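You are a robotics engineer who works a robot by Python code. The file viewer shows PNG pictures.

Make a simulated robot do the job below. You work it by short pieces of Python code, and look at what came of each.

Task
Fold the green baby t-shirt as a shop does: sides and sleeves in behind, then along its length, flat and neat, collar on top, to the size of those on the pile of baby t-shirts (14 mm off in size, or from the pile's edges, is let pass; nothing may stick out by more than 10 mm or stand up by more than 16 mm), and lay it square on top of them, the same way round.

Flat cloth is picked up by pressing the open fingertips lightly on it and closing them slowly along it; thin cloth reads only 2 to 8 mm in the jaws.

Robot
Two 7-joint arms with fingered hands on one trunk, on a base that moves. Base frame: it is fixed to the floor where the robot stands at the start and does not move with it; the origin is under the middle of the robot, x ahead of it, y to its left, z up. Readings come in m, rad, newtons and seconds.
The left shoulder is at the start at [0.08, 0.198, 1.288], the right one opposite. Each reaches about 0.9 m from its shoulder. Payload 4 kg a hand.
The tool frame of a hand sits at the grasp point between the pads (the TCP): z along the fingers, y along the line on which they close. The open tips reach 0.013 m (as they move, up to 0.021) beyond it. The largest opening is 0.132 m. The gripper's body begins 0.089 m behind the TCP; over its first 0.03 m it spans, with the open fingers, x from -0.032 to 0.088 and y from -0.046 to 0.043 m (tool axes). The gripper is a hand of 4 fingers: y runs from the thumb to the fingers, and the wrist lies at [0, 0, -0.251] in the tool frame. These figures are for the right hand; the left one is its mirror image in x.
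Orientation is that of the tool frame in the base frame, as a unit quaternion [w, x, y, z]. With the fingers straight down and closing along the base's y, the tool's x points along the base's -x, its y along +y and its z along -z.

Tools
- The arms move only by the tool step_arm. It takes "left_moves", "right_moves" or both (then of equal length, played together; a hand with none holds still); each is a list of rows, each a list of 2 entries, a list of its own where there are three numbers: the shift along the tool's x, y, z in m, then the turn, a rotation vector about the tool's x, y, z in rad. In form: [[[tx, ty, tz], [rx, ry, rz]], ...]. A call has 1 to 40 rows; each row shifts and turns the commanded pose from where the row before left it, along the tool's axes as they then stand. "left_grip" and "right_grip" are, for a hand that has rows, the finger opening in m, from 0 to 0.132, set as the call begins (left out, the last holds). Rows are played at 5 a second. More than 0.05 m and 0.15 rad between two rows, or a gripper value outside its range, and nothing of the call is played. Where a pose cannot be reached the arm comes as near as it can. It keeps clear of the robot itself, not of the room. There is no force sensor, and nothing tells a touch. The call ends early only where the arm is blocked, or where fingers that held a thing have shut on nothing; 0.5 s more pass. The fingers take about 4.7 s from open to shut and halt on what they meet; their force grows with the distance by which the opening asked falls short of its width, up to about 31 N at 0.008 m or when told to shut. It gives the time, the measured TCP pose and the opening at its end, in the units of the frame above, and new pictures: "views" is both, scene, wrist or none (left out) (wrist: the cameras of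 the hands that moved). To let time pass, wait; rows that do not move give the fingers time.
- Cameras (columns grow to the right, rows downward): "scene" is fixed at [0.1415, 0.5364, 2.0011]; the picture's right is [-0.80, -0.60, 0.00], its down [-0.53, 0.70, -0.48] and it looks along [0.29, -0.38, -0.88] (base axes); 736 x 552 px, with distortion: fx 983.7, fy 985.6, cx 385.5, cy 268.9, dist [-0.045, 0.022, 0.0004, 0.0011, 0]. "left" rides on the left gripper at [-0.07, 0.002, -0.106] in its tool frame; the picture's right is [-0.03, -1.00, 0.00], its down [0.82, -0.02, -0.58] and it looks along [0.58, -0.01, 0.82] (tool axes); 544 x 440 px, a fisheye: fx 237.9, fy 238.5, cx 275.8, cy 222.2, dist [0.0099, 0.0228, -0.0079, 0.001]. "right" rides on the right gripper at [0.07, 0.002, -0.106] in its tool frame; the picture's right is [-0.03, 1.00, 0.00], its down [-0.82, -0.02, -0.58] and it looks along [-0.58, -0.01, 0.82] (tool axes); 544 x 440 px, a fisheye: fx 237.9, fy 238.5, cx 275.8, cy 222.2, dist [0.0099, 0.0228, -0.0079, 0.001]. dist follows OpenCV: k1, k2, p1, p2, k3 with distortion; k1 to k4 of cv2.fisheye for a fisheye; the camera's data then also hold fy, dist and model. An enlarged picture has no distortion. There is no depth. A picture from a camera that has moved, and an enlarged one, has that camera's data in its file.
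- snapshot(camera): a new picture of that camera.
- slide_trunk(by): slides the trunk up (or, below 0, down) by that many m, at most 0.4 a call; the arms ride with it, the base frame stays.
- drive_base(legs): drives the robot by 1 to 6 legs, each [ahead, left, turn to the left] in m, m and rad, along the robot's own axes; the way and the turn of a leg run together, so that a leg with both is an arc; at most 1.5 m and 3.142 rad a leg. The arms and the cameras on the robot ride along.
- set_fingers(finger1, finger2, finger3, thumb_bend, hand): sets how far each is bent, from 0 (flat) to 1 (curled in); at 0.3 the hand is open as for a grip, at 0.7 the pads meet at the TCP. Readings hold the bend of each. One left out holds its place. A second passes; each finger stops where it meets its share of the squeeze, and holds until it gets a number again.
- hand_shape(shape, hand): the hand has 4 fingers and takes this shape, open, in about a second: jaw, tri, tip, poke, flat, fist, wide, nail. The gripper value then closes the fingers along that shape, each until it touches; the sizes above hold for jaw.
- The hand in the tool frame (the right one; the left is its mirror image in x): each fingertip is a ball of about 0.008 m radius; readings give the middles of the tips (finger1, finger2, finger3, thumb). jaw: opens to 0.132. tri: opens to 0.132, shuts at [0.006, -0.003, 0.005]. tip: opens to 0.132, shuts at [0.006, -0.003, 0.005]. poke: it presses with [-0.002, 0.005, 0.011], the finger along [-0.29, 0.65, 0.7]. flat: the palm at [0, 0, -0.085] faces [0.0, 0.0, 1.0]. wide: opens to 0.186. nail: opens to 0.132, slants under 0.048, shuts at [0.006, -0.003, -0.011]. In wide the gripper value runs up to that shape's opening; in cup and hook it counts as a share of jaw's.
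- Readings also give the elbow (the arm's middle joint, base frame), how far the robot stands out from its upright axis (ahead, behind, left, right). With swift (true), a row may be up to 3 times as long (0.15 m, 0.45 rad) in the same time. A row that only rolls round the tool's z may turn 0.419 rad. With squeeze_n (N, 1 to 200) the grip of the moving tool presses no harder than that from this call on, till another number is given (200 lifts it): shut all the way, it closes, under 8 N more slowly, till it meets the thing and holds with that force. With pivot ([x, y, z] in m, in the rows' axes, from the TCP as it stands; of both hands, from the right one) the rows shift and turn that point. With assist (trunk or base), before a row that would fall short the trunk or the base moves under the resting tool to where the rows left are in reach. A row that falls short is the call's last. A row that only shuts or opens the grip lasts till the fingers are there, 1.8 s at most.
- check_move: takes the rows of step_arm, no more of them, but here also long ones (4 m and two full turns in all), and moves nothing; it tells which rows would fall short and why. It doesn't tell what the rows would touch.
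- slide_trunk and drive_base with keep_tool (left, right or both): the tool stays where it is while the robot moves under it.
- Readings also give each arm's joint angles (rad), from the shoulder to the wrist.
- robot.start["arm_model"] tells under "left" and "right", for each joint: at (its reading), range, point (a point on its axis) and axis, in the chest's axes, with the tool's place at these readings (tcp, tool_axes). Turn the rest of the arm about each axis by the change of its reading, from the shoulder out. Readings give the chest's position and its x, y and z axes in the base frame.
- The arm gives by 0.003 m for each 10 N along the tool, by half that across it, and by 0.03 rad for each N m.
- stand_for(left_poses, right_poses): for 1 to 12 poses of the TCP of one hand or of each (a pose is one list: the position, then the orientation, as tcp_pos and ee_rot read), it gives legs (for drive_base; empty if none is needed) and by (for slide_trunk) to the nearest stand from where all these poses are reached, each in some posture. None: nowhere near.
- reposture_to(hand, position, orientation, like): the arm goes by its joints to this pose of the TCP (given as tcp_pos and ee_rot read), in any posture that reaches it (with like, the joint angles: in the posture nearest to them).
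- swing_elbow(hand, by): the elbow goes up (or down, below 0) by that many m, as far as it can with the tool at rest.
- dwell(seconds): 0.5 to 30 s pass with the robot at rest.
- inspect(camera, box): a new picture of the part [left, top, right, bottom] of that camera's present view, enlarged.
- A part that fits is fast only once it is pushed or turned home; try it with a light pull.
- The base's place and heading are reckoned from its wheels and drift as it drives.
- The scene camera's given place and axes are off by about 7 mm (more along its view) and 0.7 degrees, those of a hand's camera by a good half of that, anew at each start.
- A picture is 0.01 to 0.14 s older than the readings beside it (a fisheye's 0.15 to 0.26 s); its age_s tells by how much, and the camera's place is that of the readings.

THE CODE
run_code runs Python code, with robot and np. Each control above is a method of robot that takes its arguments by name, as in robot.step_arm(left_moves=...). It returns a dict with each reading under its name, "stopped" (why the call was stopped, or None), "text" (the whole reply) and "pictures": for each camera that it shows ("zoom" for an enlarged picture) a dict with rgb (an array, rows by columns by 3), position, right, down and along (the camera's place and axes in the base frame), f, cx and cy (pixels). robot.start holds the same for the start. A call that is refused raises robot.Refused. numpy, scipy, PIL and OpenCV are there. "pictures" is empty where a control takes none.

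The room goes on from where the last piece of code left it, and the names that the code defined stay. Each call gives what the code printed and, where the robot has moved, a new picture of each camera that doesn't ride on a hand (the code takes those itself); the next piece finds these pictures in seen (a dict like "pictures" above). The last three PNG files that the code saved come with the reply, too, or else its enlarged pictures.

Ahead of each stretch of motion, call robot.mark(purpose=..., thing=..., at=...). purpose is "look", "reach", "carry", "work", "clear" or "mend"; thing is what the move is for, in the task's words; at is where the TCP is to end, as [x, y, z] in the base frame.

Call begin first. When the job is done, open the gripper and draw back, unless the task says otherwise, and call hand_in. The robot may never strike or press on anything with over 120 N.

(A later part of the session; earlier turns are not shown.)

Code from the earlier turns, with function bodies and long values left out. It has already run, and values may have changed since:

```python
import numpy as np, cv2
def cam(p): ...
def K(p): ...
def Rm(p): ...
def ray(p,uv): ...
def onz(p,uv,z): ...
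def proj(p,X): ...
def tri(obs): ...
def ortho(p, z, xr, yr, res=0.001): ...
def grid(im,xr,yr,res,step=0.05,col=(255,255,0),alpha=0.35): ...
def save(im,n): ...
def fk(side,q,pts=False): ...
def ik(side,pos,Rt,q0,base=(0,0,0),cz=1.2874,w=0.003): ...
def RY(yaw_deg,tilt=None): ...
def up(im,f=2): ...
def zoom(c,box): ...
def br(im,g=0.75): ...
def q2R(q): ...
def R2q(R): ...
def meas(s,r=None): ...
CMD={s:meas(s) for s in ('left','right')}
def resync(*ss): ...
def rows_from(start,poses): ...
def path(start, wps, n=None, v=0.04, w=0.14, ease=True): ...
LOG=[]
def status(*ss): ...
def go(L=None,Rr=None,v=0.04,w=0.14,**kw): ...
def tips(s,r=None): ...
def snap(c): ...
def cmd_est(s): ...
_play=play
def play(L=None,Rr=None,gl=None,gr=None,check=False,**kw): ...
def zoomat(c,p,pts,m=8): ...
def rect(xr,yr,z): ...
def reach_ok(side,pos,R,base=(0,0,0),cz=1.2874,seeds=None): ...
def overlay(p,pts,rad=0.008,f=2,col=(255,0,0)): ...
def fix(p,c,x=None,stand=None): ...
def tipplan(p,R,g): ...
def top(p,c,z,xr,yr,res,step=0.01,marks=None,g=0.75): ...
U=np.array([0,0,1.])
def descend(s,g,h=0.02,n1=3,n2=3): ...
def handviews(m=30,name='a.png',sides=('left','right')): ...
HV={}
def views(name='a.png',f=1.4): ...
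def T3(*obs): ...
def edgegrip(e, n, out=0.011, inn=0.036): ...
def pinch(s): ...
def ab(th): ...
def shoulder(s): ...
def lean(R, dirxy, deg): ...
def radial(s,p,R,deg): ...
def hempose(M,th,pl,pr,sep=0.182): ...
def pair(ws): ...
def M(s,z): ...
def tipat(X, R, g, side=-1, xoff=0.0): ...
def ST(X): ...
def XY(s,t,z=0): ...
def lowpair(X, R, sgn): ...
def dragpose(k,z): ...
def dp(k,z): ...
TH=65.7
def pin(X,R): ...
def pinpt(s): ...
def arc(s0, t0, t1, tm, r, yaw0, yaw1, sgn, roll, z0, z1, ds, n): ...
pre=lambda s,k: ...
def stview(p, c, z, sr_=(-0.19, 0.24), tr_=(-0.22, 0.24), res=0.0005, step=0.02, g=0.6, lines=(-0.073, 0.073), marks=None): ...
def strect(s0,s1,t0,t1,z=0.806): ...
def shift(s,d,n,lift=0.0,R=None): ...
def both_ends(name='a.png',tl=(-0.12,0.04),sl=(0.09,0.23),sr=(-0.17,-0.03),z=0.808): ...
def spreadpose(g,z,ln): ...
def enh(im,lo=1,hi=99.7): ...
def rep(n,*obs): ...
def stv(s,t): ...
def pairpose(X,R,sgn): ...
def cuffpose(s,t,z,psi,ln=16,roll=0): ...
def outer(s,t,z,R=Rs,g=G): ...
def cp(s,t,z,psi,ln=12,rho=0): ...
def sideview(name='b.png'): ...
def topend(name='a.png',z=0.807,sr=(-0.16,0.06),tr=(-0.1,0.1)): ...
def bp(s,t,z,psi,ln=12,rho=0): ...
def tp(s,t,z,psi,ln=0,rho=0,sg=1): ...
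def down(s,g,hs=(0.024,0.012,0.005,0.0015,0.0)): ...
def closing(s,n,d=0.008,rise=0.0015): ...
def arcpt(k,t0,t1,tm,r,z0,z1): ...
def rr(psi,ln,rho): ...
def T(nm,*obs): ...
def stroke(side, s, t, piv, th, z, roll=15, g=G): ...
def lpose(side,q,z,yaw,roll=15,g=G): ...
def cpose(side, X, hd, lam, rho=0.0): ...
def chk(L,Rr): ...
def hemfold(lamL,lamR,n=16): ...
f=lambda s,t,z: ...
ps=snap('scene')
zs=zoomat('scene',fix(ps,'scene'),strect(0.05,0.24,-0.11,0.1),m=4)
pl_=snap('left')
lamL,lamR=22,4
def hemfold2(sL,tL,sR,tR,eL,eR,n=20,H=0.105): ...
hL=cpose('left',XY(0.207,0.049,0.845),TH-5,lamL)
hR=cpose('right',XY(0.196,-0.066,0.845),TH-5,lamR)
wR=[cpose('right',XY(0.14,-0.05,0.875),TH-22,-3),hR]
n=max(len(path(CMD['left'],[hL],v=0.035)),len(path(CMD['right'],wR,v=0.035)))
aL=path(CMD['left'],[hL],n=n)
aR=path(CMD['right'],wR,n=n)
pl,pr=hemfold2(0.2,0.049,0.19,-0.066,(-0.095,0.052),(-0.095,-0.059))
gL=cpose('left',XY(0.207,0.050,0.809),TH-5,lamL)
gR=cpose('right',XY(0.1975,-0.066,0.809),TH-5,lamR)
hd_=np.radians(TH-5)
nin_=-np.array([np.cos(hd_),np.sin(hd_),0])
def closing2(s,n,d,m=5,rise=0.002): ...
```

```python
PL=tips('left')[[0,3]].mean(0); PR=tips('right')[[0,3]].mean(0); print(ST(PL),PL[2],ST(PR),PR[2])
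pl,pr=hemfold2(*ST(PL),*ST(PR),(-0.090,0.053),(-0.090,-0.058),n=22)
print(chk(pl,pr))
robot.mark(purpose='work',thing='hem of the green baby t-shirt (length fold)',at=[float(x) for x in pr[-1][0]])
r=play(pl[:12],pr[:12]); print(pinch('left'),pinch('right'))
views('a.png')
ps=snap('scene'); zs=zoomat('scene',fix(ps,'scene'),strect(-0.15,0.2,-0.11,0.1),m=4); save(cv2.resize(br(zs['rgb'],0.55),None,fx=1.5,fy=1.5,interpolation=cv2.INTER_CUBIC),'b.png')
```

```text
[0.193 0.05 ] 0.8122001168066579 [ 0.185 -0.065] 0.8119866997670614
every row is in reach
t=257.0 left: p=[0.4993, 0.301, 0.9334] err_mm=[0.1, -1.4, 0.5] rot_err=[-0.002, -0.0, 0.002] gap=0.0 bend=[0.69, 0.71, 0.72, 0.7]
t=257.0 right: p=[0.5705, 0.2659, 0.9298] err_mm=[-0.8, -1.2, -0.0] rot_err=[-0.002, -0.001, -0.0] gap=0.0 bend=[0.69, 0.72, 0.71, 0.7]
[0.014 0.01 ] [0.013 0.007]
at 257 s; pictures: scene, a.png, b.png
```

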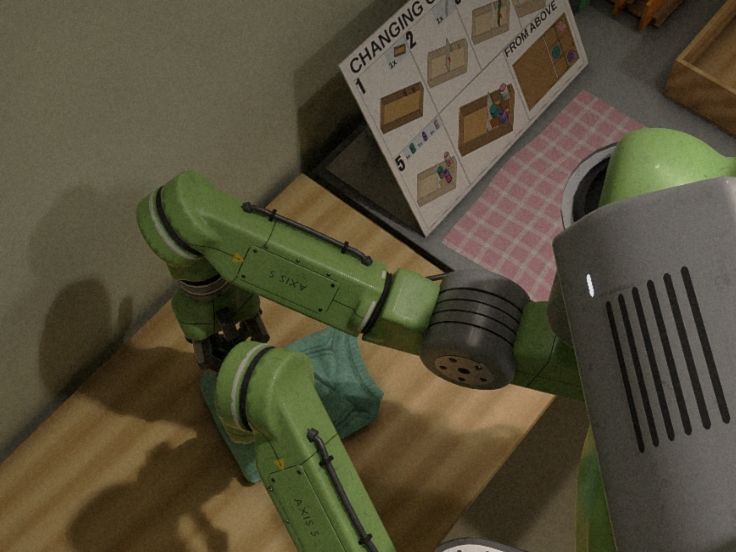

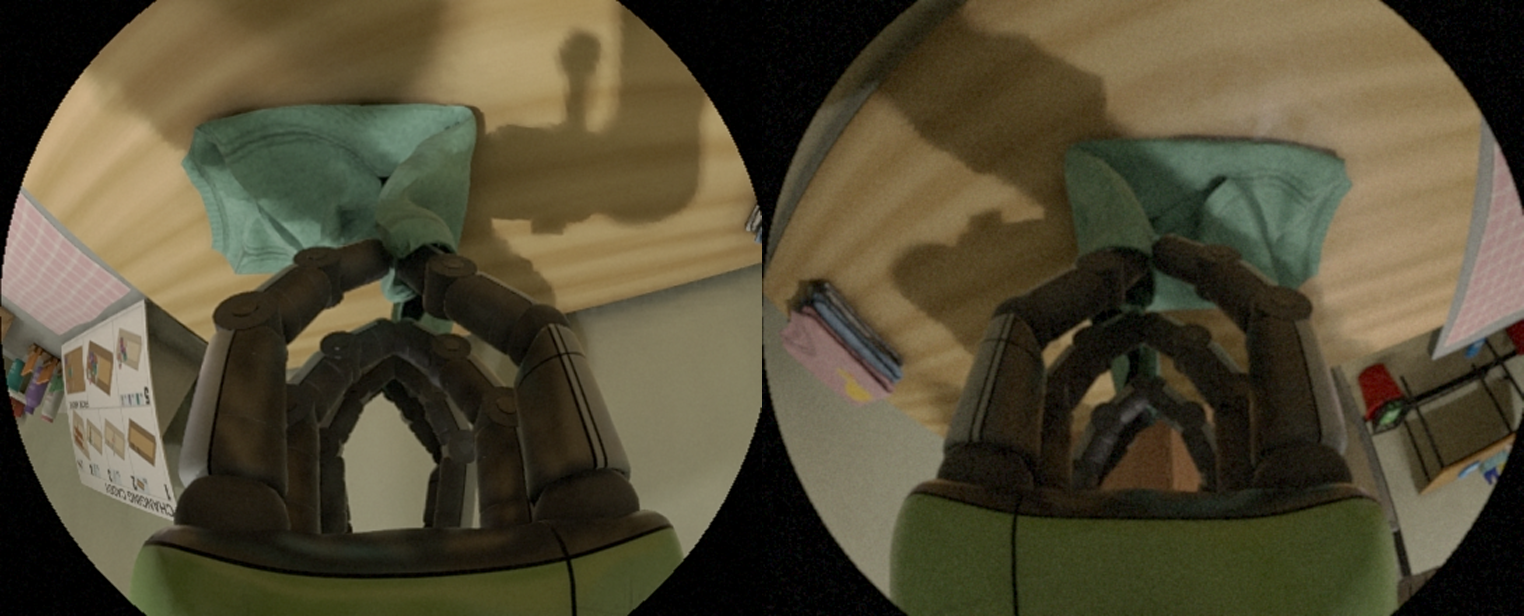

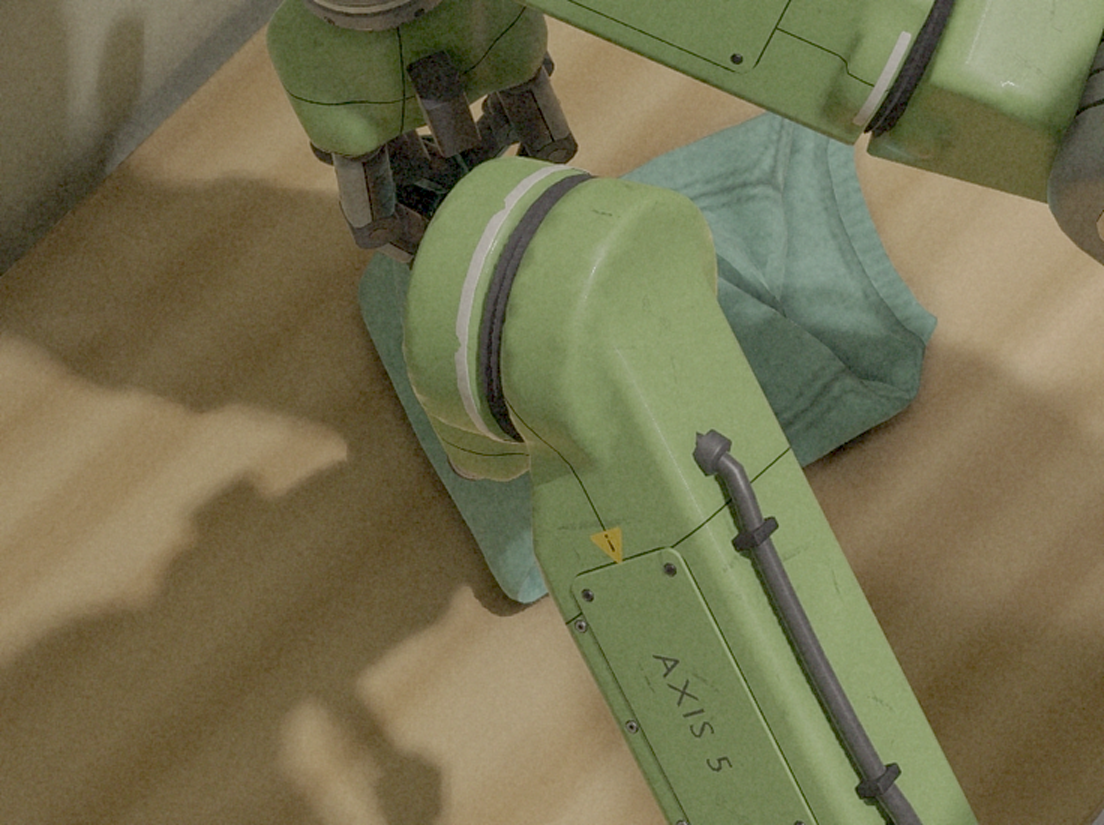

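```python
PL0,PR0=ST(PL),ST(PR)
n=22; wt=np.ones(n); wt[0]=0.4; wt[1]=0.75; wt[-1]=0.4; wt[-2]=0.7; k0=(np.cumsum(wt)/wt.sum())[11]
wt=np.array([0.6,1,1,1,1,1,1,1,0.9,0.7,0.4]); ks=k0+(1-k0)*np.cumsum(wt)/wt.sum()
pl=[];pr=[]
for k in ks:
    ph=np.pi*k; u=(1-np.cos(ph))/2; z=0.8115+0.015*k+0.105*np.sin(ph); hd=TH-5+6*u; v_=(k-k0)/(1-k0)
    pl.append(cpose('left',XY(PL0[0]+(-0.090-PL0[0])*u+0.004*v_,PL0[1]+(0.053-PL0[1])*u,z),hd,lamL-5*u,14*v_))
    pr.append(cpose('right',XY(PR0[0]+(-0.090-PR0[0])*u+0.004*v_,PR0[1]+(-0.058-PR0[1])*u,z),hd,lamR+7*u,14*v_))
print(chk(pl,pr))
r=play(pl,pr); print(pinch('left'),pinch('right'))
views('a.png')
def pk(name='b.png',z=0.808,sr=(-0.16,0.08),tr=(-0.11,0.1)):
    ims=[]
    for s in ('left','right'):
        p_=snap(s); z_=zoomat(s,fix(p_,s),strect(*sr,*tr),m=2); HV[s]=(p_,z_)
        ims.append(stview(z_,s,z,sr,tr,0.00028,0.01,lines=()))
    save(np.hstack(ims),name)
pk()
ps=snap('scene'); zs=zoomat('scene',fix(ps,'scene'),strect(-0.16,0.08,-0.11,0.1),m=4)
save(stview(zs,'scene',0.812,(-0.16,0.08),(-0.11,0.1),0.00025,0.01,lines=()),'c.png')
```

```text
every row is in reach
t=260.9 left: p=[0.4511, 0.1956, 0.8411] err_mm=[0.8, -0.9, 4.9] rot_err=[-0.008, -0.002, 0.0] gap=0.0 bend=[0.69, 0.71, 0.72, 0.7]
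t=260.9 right: p=[0.5216, 0.1629, 0.8349] err_mm=[-0.2, -1.1, 0.3] rot_err=[-0.003, 0.003, 0.001] gap=0.0 bend=[0.69, 0.72, 0.71, 0.7]
[0.014 0.01 ] [0.013 0.007]
at 262 s; pictures: scene, a.png, b.png, c.png
```

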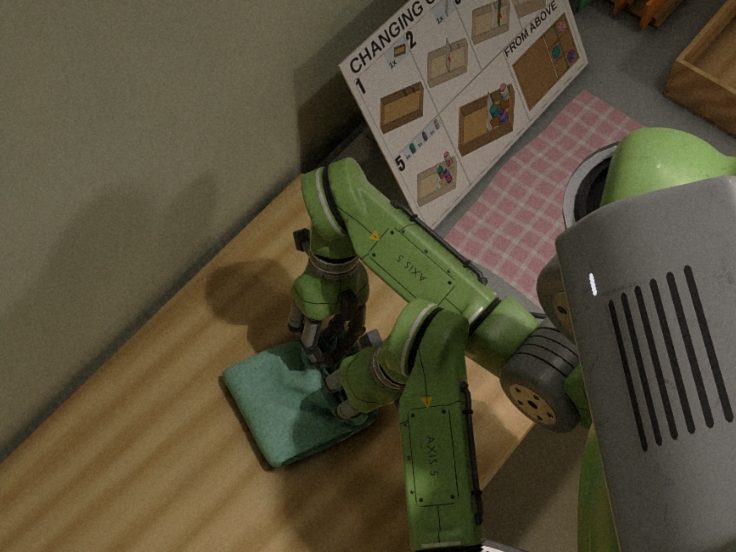

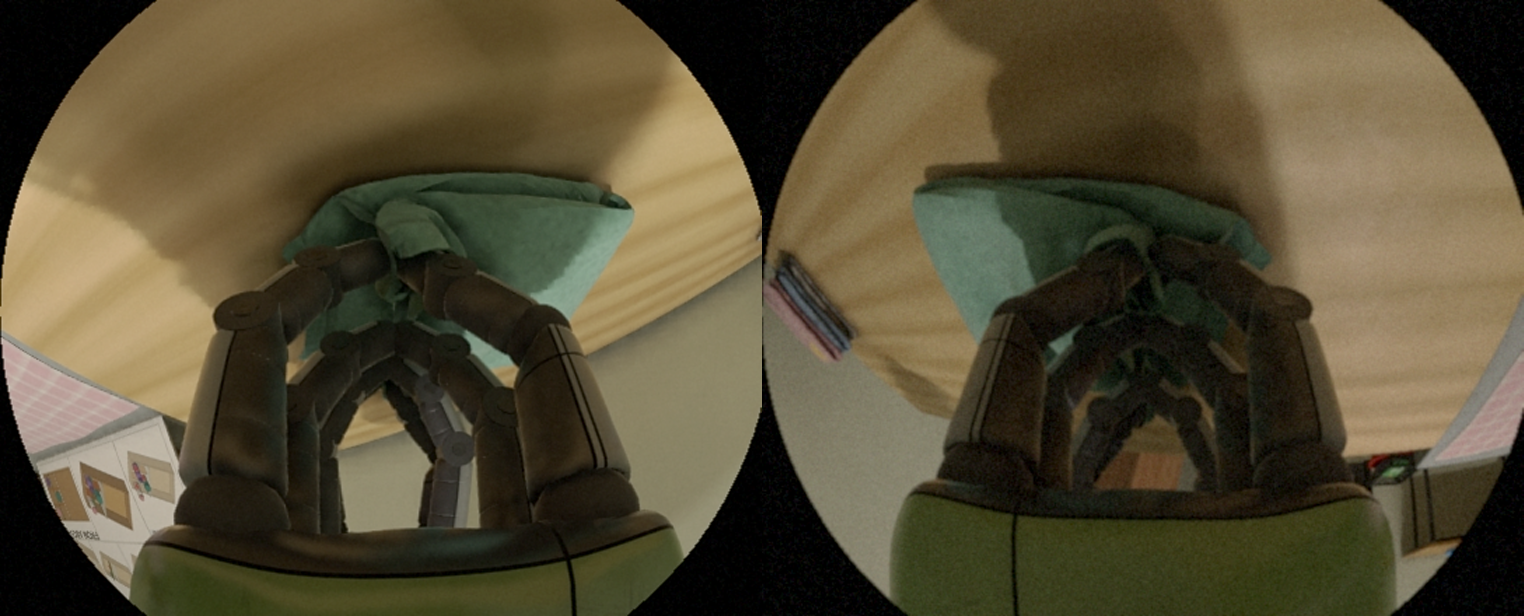

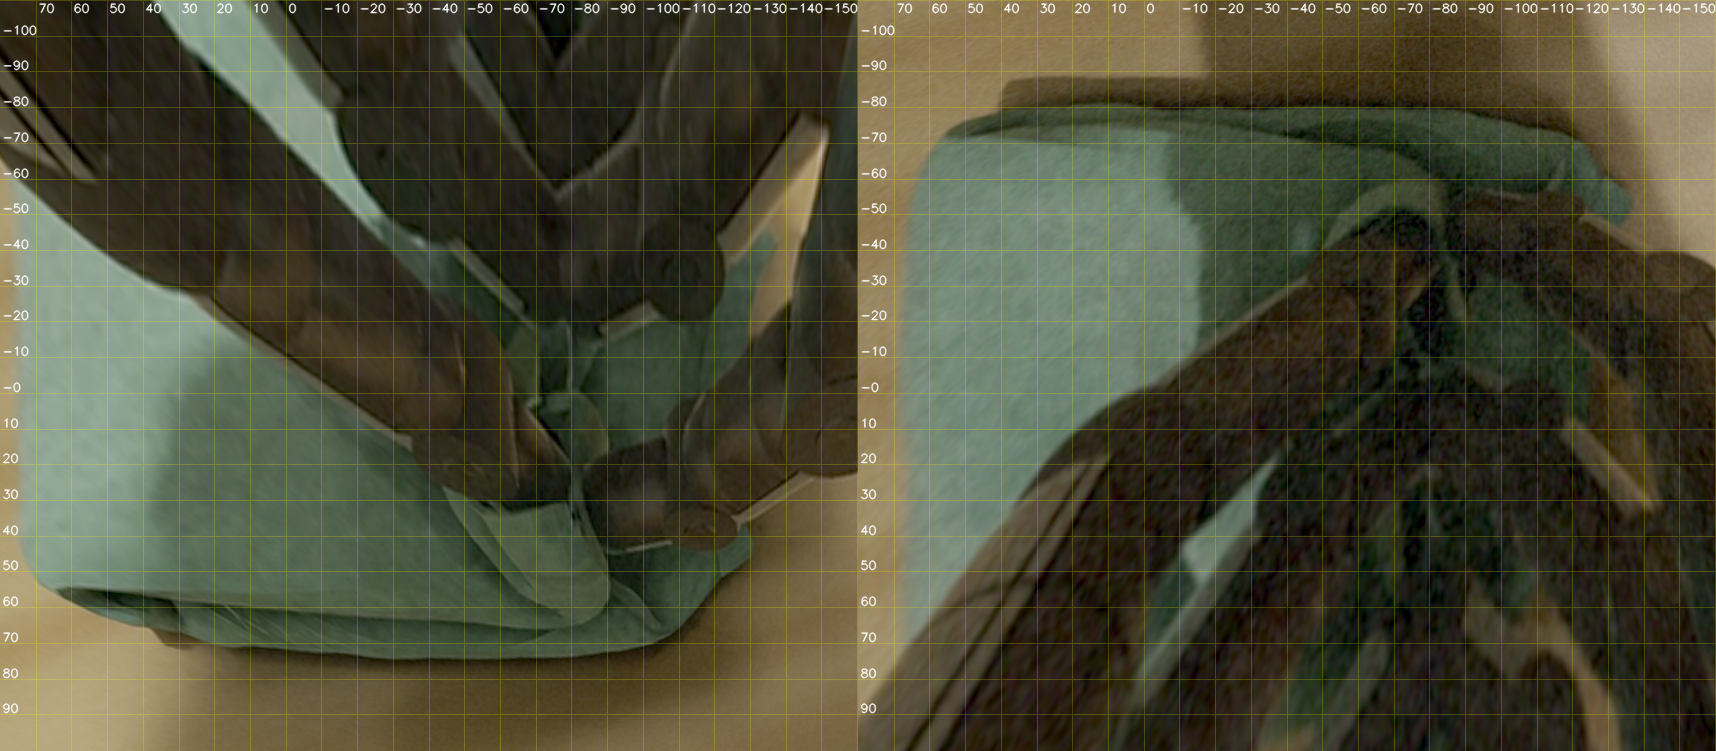

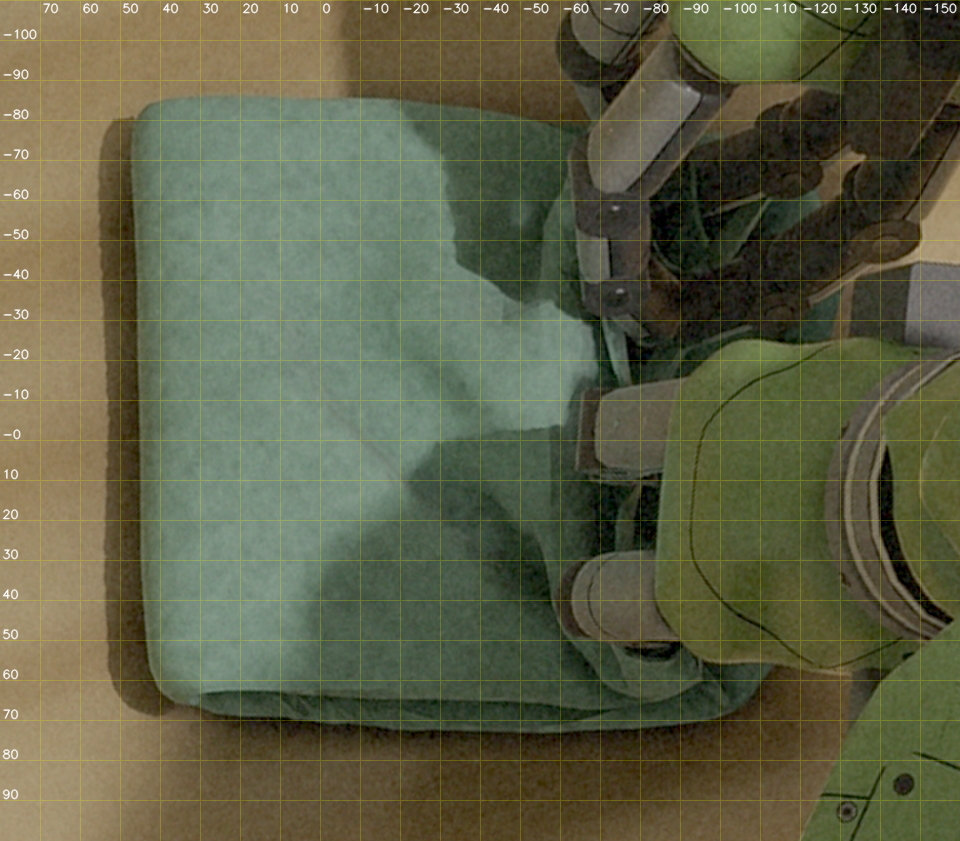

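```python
print(LOG[-1][:1500])
print(np.round(ST(tips('left')),3),np.round(tips('left')[:,2],3),np.round(ST(tips('right')),3),np.round(tips('right')[:,2],3))
handviews(m=70)
c=_play([CMD['left']],[CMD['right']],check=True); print(c['text'])
```

```text
time: 260.9
left_tcp_pos: [0.4511, 0.1956, 0.8411]
left_ee_rot: [-0.085, 0.958, -0.215, 0.17]
left_finger_gap: 0.0
left_shape: jaw
left_bend: [0.69, 0.71, 0.72, 0.7]
left_fingertips: [[-0.0177, 0.01, 0.0038], [0.0188, 0.0049, 0.0054], [0.0179, -0.005, 0.0047], [-0.0179, -0.0041, 0.006]]
left_joint angles: [-1.176, -0.201, 1.009, 1.026, 0.328, -2.004, -0.581]
left_elbow: [0.151, 0.396, 1.031]
right_tcp_pos: [0.5216, 0.1629, 0.8349]
right_ee_rot: [-0.136, 0.97, -0.188, -0.07]
right_finger_gap: 0.0
right_shape: jaw
right_bend: [0.69, 0.72, 0.71, 0.7]
right_fingertips: [[0.0181, 0.0098, 0.0062], [-0.0185, 0.0016, 0.0057], [-0.0183, -0.0054, 0.0059], [0.0184, -0.0037, 0.0057]]
right_joint angles: [0.408, -0.696, 1.363, 1.115, 2.543, 2.389, -2.066]
right_elbow: [0.236, 0.107, 1.047]
left joints allow a turn about the tool's z of: [2.443, -3.491]
right joints allow a turn about the tool's z of: [5.411, 0.0]
trunk travel left (down, up): [-0.697, 0.143]
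robot x, y, heading: [0.0693, 0.2659, 0.352]
stands out: [0.46, 0.28, 0.31, 0.39]
chest position: [0.0701, 0.2651, 1.2852]
chest axes: [[0.938, 0.3467, -0.0011], [-0.3467, 0.938, 0.0011], [0.0014, -0.0007, 1.0]]
[[-0.097  0.052]
 [-0.093  0.016]
 [-0.084  0.018]
 [-0.082  0.052]] [0.83  0.84  0.843 0.831] [[-0.096 -0.058]
 [-0.091 -0.022]
 [-0.084 -0.022]
 [-0.083 -0.058]] [0.823 0.833 0.834 0.827]
every row is in reach
left fingertips at the last pose, as now bent (base frame): [[0.433, 0.195, 0.83], [0.466, 0.184, 0.84], [0.47, 0.192, 0.842], [0.439, 0.208, 0.831]]
right fingertips at the last pose, as now bent (base frame): [[0.534, 0.151, 0.823], [0.504, 0.17, 0.832], [0.507, 0.177, 0.834], [0.539, 0.162, 0.827]]
at 262 s; pictures: scene, a.png
```

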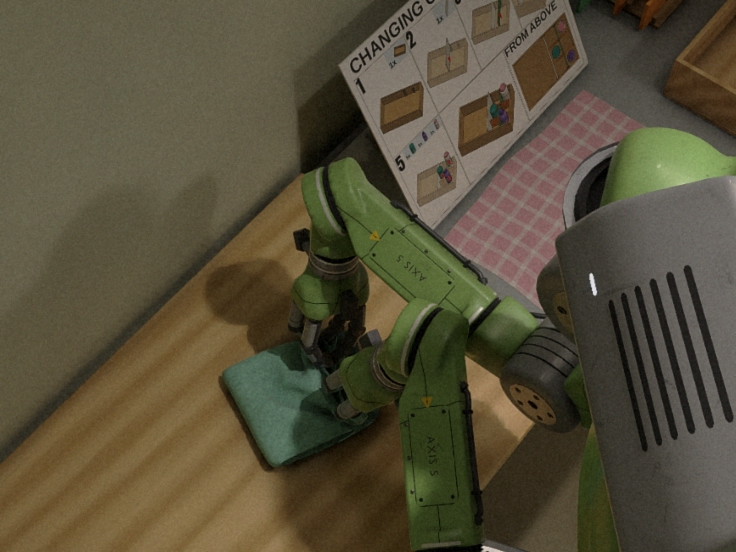

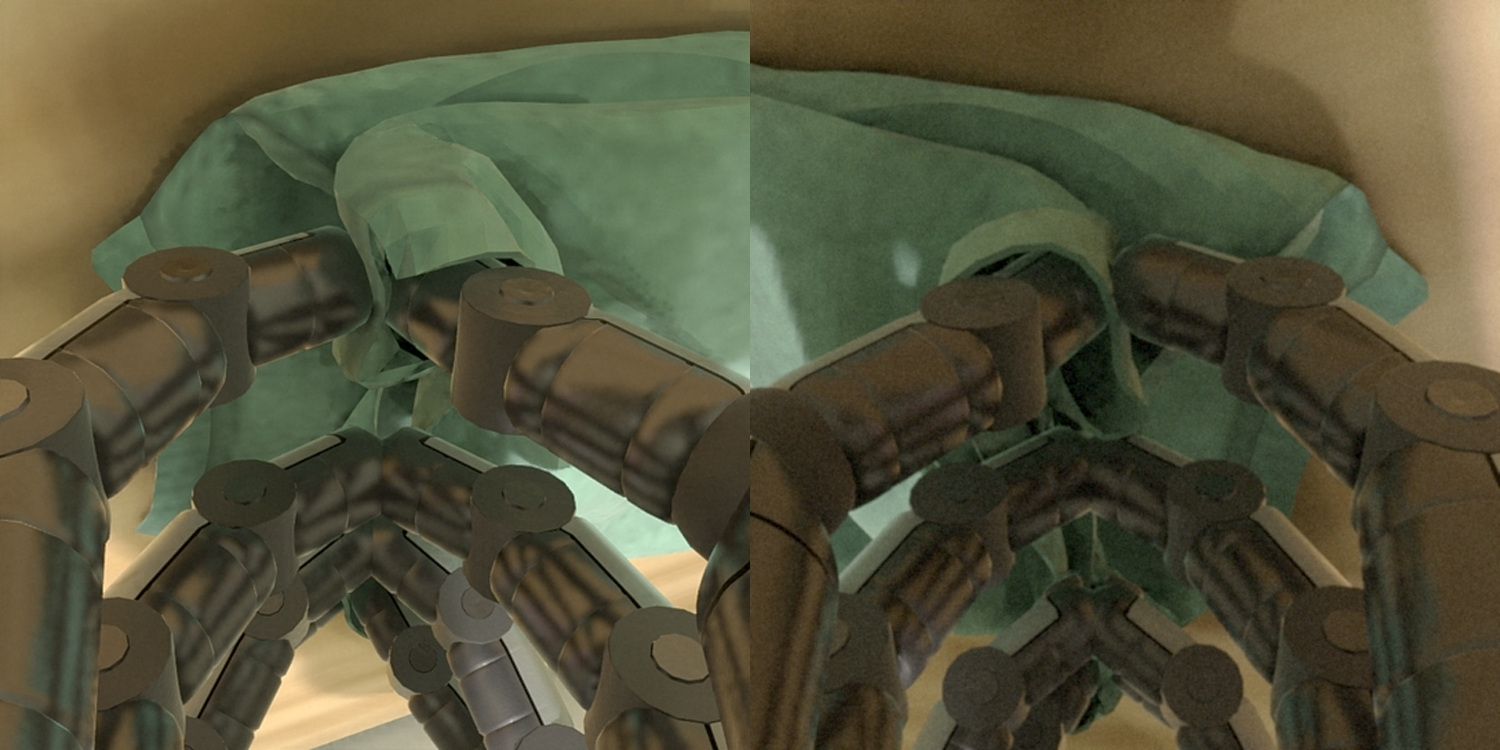

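```python
def thpose(side,X,hd,lam,rho):
    p,R=cpose(side,X,hd,lam,rho); return (np.array(X,float)-R@np.array([-0.018 if side=='left' else 0.018,-0.004,0.0058]),R)
XL=lambda z: XY(-0.084,0.053,z); XR=lambda z: XY(-0.091,-0.059,z)
gL=thpose('left',XL(0.8165),TH+1,18,-4); gR=thpose('right',XR(0.8165),TH-1,11,-4)
pl=path(CMD['left'],[gL],n=5); pr=path(CMD['right'],[gR],n=5); print(chk(pl,pr))
robot.mark(purpose='work',thing='hem of the green baby t-shirt (length fold)',at=[float(x) for x in gR[0]])
r=play(pl,pr)
print(np.round(ST(tips('left')),3),np.round(tips('left')[:,2],4),np.round(ST(tips('right')),3),np.round(tips('right')[:,2],4))
if max(tips('left')[3,2],tips('right')[3,2])<0.820:
    robot.mark(purpose='reach',thing='shoulders of the green baby t-shirt',at=[float(x) for x in gR[0]])
    S=robot.set_fingers(finger1=0.52,hand='left'); S=robot.set_fingers(finger1=0.46,hand='right'); status()
    print(np.round(ST(tips('left')),3),np.round(tips('left')[:,2],4),np.round(ST(tips('right')),3),np.round(tips('right')[:,2],4))
handviews(m=50)
ps=snap('scene'); zs=zoomat('scene',fix(ps,'scene'),strect(-0.16,0.08,-0.11,0.1),m=4)
save(stview(zs,'scene',0.812,(-0.16,0.08),(-0.11,0.1),0.00025,0.01,lines=()),'c.png')
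```

```text
every row is in reach
t=263.5 left: p=[0.4509, 0.1979, 0.8332] err_mm=[0.5, 0.2, 5.4] rot_err=[-0.008, 0.002, 0.003] gap=0.0 bend=[0.69, 0.71, 0.72, 0.7]
t=263.5 right: p=[0.5205, 0.1585, 0.8269] err_mm=[0.1, 0.2, 1.0] rot_err=[0.003, -0.005, -0.0] gap=0.0 bend=[0.69, 0.72, 0.71, 0.7]
[[-0.098  0.053]
 [-0.091  0.018]
 [-0.081  0.019]
 [-0.084  0.052]] [0.825 0.834 0.834 0.822] [[-0.105 -0.059]
 [-0.095 -0.023]
 [-0.088 -0.023]
 [-0.091 -0.059]] [0.818 0.825 0.824 0.818]
at 264 s; pictures: scene, a.png, c.png
```

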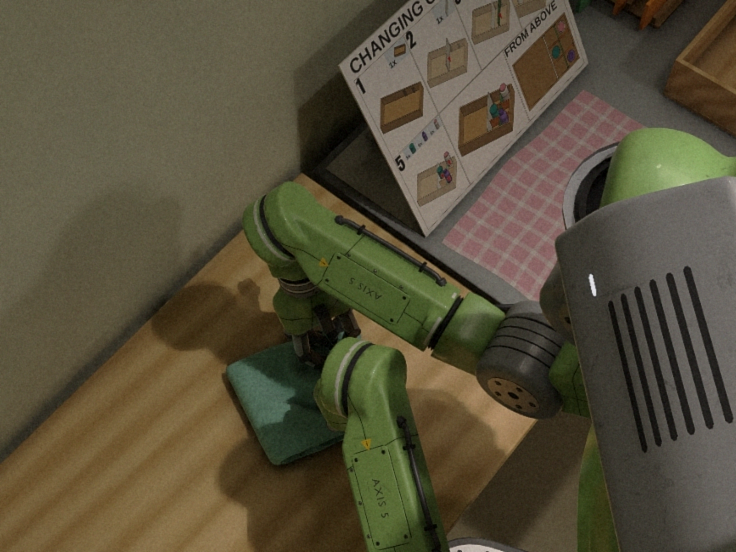

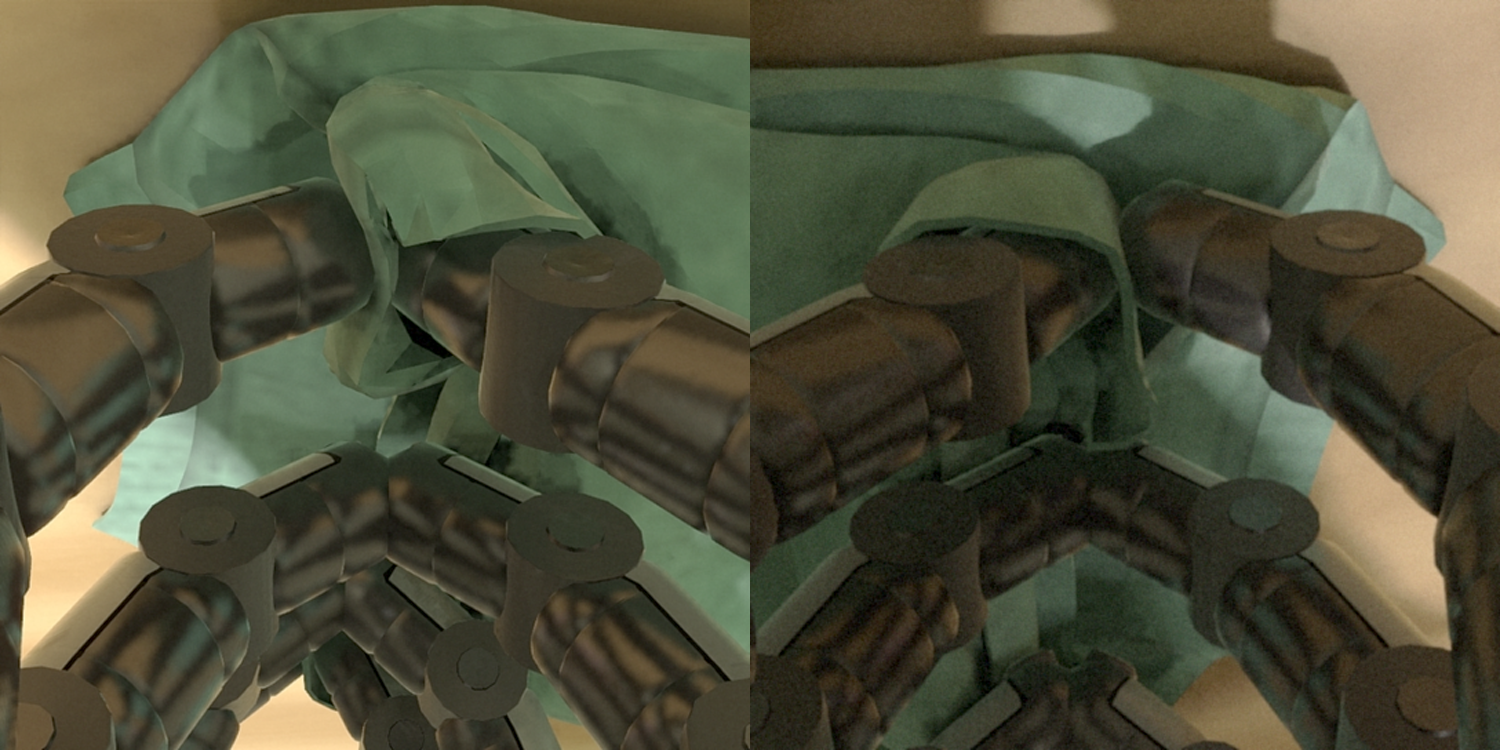

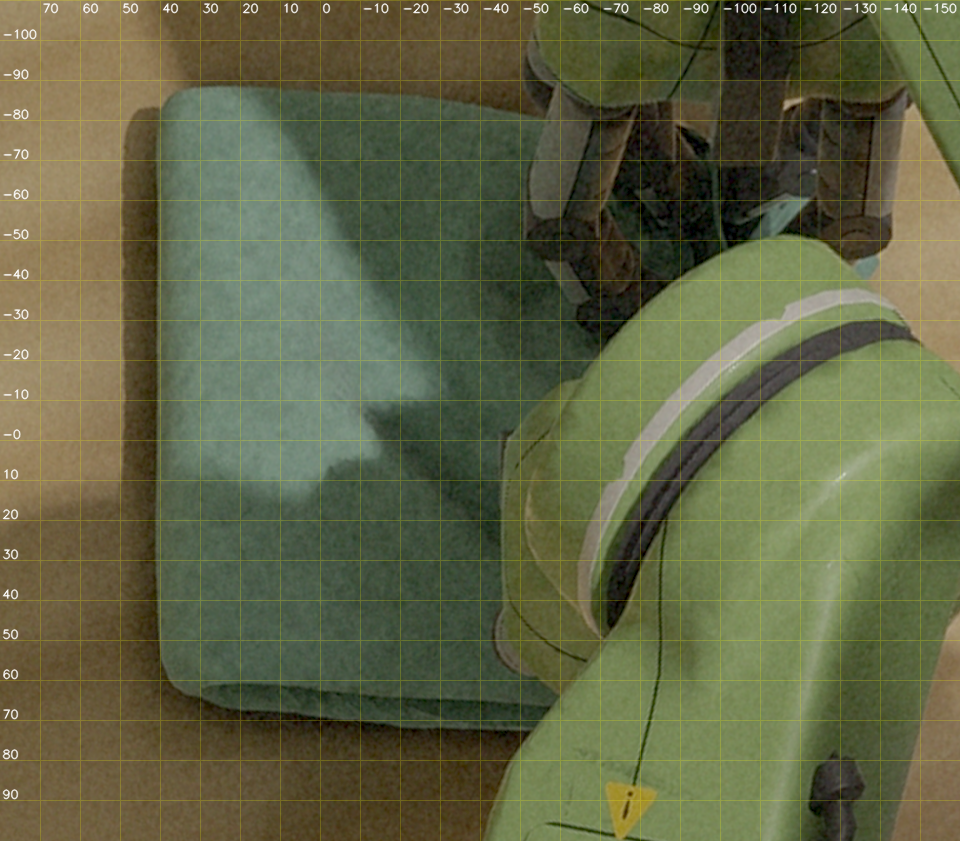

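```python
dzL=0.0054
gL=thpose('left',XL(0.8165-dzL),TH+1,18,-4)
r=play(path(CMD['left'],[gL],n=2),None); print(LOG[-1][-420:])
print(np.round(ST(tips('left')),3),np.round(tips('left')[:,2],4))
if max(tips('left')[3,2],tips('right')[3,2])<0.820:
    robot.mark(purpose='reach',thing='shoulders of the green baby t-shirt',at=[float(x) for x in gR[0]])
    S=robot.set_fingers(finger1=0.52,hand='left'); S=robot.set_fingers(finger1=0.46,hand='right'); status()
    print(np.round(ST(tips('left')),3),np.round(tips('left')[:,2],4),np.round(ST(tips('right')),3),np.round(tips('right')[:,2],4))
handviews(m=50)
```

```text
t=264.5 left: p=[0.4508, 0.1973, 0.8279] err_mm=[0.4, -0.4, 5.5] rot_err=[-0.005, 0.004, 0.003] gap=0.0 bend=[0.69, 0.71, 0.72, 0.7]
joint angles: [0.229, -0.59, 1.401, 0.934, 2.192, 2.519, -1.984]
right_elbow: [0.264, 0.115, 1.056]
left joints allow a turn about the tool's z of: [2.269, -3.84]
trunk travel left (down, up): [-0.697, 0.143]
robot x, y, heading: [0.0693, 0.2659, 0.352]
stands out: [0.49, 0.28, 0.33, 0.34]
chest position: [0.0699, 0.2655, 1.2852]
chest axes: [[0.938, 0.3467, -0.0011], [-0.3467, 0.938, 0.0007], [0.0013, -0.0003, 1.0]]
[[-0.098  0.053]
 [-0.092  0.017]
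 [-0.082  0.019]
 [-0.084  0.053]] [0.82  0.829 0.829 0.818]
t=266.9 left: p=[0.4507, 0.1972, 0.8271] err_mm=[0.3, -0.5, 4.7] rot_err=[-0.006, 0.002, 0.003] gap=0.0105 bend=[0.52, 0.71, 0.72, 1.0]
t=266.9 right: p=[0.5203, 0.1584, 0.8263] err_mm=[-0.1, 0.1, 0.4] rot_err=[0.003, -0.003, -0.0] gap=0.0137 bend=[0.47, 0.72, 0.71, 1.0]
[[-0.125  0.052]
 [-0.092  0.018]
 [-0.082  0.019]
 [-0.116  0.06 ]] [0.82  0.828 0.828 0.842] [[-0.14  -0.058]
 [-0.095 -0.023]
 [-0.088 -0.023]
 [-0.122 -0.063]] [0.821 0.824 0.824 0.844]
at 267 s; pictures: scene, a.png
```

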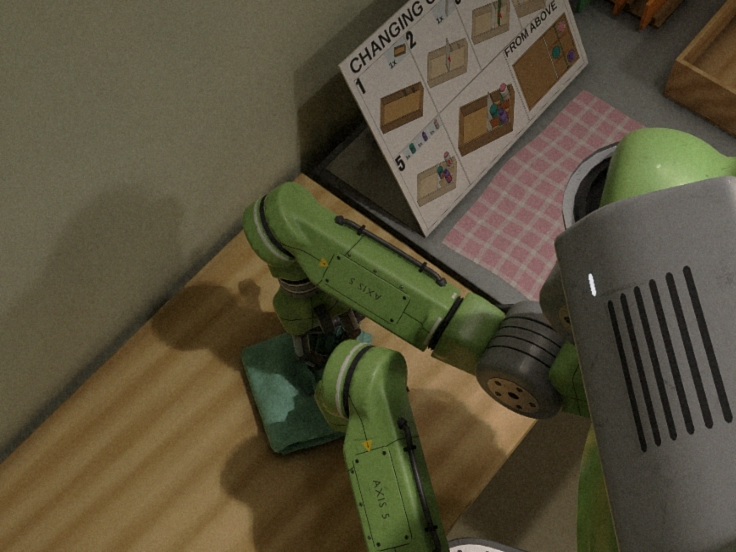

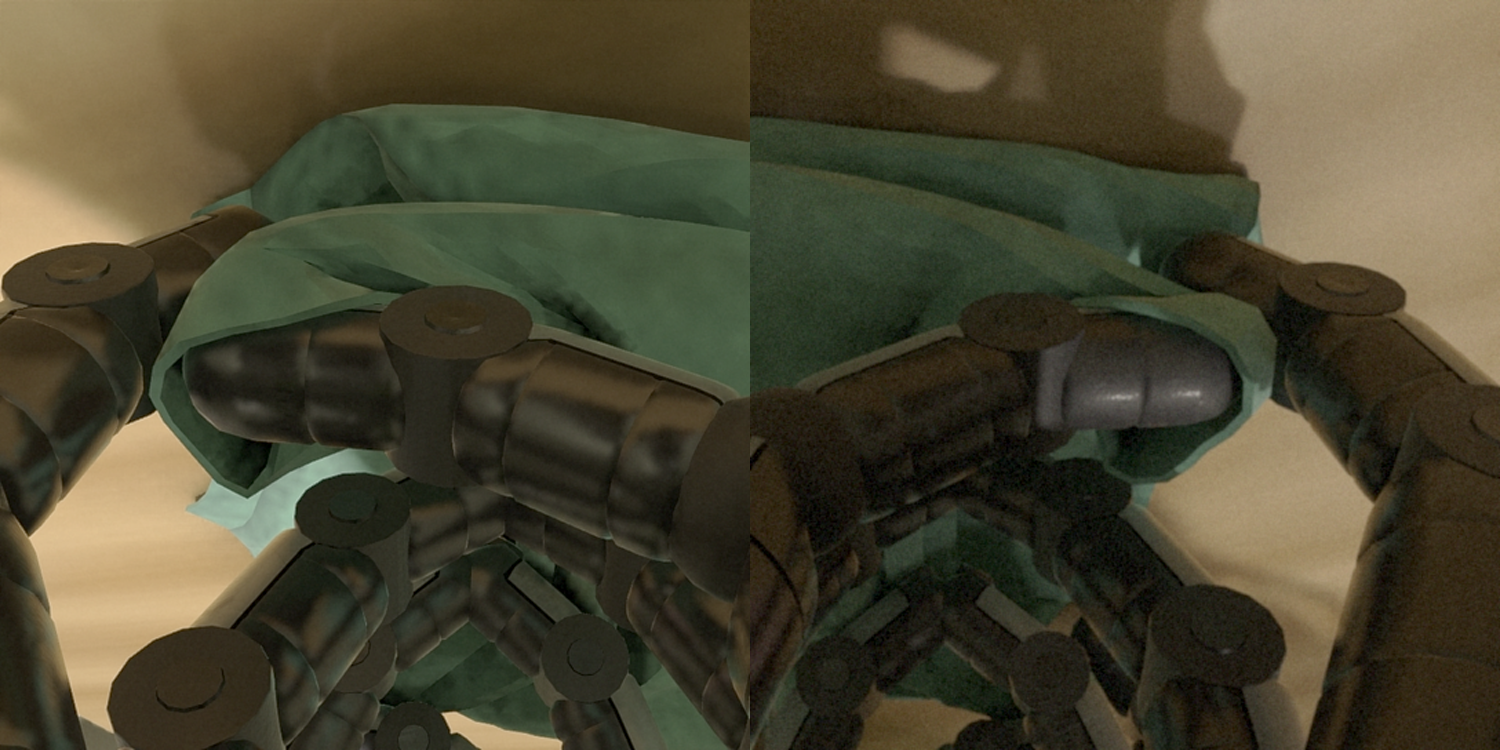

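```python
robot.mark(purpose='mend',thing='hem of the green baby t-shirt',at=[float(x) for x in CMD['left'][0]])
S=robot.set_fingers(finger1=0.74,hand='left'); status('left'); print(np.round(S['left_fingertips'],3))
p_=snap('left'); z1=zoomat('left',fix(p_,'left'),tips('left'),m=50)
S=robot.set_fingers(thumb_bend=0.71,hand='left'); status('left'); print(np.round(S['left_fingertips'],3))
p_=snap('left'); z2=zoomat('left',fix(p_,'left'),tips('left'),m=50)
save(np.hstack([cv2.resize(br(z['rgb'],0.65),(750,750),interpolation=cv2.INTER_CUBIC) for z in (z1,z2)]),'a.png')
```

```text
t=267.9 left: p=[0.4506, 0.1972, 0.8271] err_mm=[0.2, -0.5, 4.7] rot_err=[-0.006, 0.002, 0.003] gap=0.0086 bend=[0.57, 0.71, 0.72, 0.95]
[[-0.018  0.029  0.006]
 [ 0.019  0.005  0.005]
 [ 0.018 -0.005  0.005]
 [-0.018  0.027 -0.016]]
t=269.8 left: p=[0.4506, 0.1971, 0.8275] err_mm=[0.2, -0.6, 5.1] rot_err=[-0.006, 0.002, 0.003] gap=0.0004 bend=[0.69, 0.71, 0.72, 0.71]
[[-0.018  0.01   0.004]
 [ 0.019  0.005  0.005]
 [ 0.018 -0.005  0.005]
 [-0.018 -0.004  0.003]]
at 271 s; pictures: scene, a.png
```

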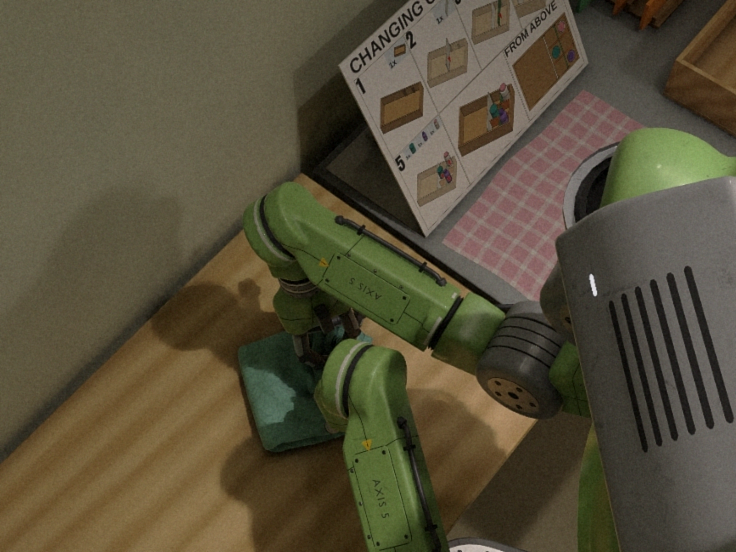

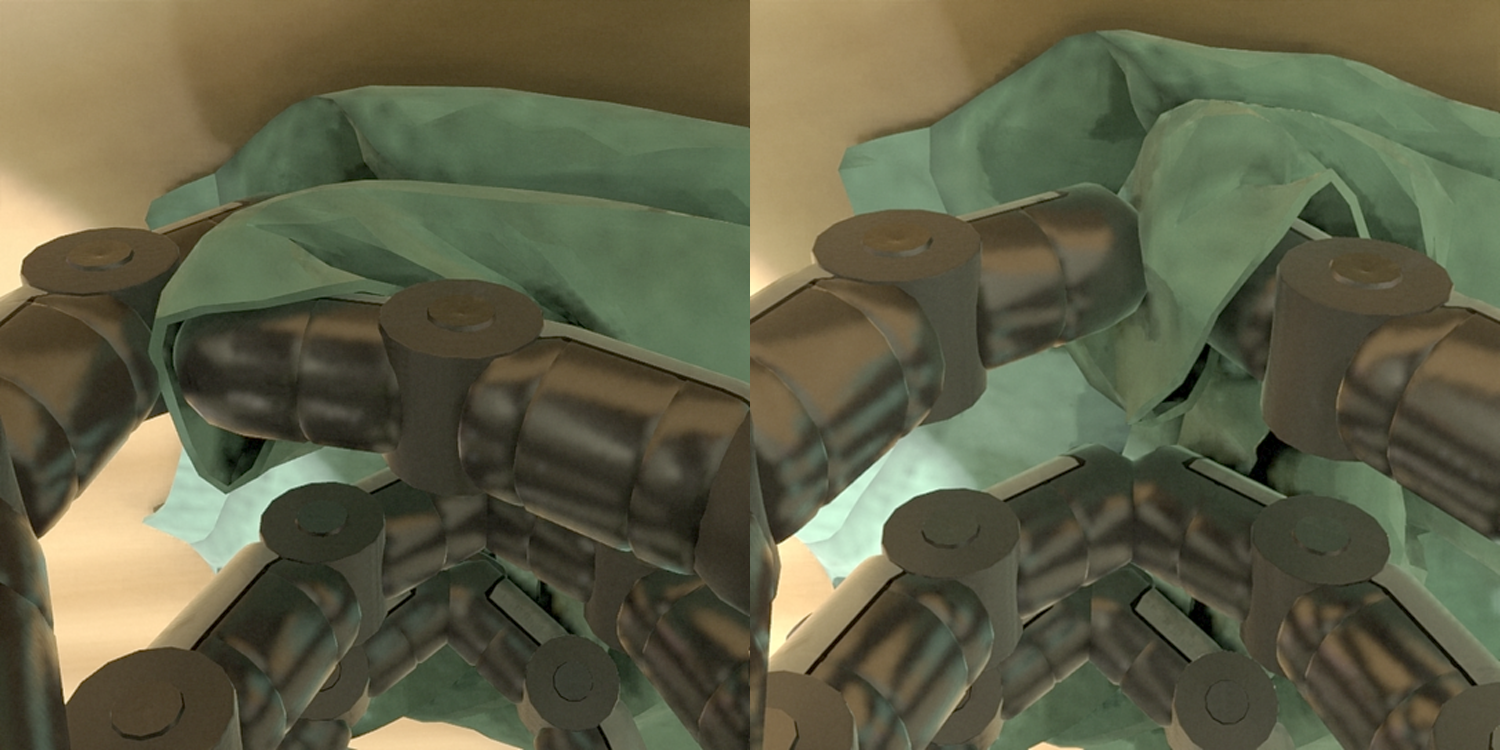

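```python
S=robot.set_fingers(finger1=0.74,hand='right'); print(np.round(S['right_fingertips'],3))
S=robot.set_fingers(thumb_bend=0.71,hand='right'); status(); print(np.round(S['right_fingertips'],3))
handviews(m=60); pk('b.png')
ps=snap('scene'); zs=zoomat('scene',fix(ps,'scene'),strect(-0.16,0.08,-0.11,0.1),m=4)
save(stview(zs,'scene',0.812,(-0.16,0.08),(-0.11,0.1),0.00025,0.01,lines=()),'c.png')
```

```text
[[ 0.018  0.024  0.006]
 [-0.018  0.002  0.006]
 [-0.018 -0.005  0.006]
 [ 0.018  0.027 -0.017]]
t=274.3 left: p=[0.4509, 0.1973, 0.8282] err_mm=[0.5, -0.4, 5.8] rot_err=[-0.005, 0.004, 0.003] gap=0.0 bend=[0.71, 0.71, 0.72, 0.69]
t=274.3 right: p=[0.5205, 0.1572, 0.8255] err_mm=[0.1, -1.1, -0.4] rot_err=[0.003, -0.005, -0.0] gap=0.0 bend=[0.71, 0.72, 0.71, 0.71]
[[ 0.019  0.007  0.003]
 [-0.018  0.002  0.006]
 [-0.018 -0.005  0.006]
 [ 0.018 -0.006  0.004]]
at 275 s; pictures: scene, a.png, b.png, c.png
```

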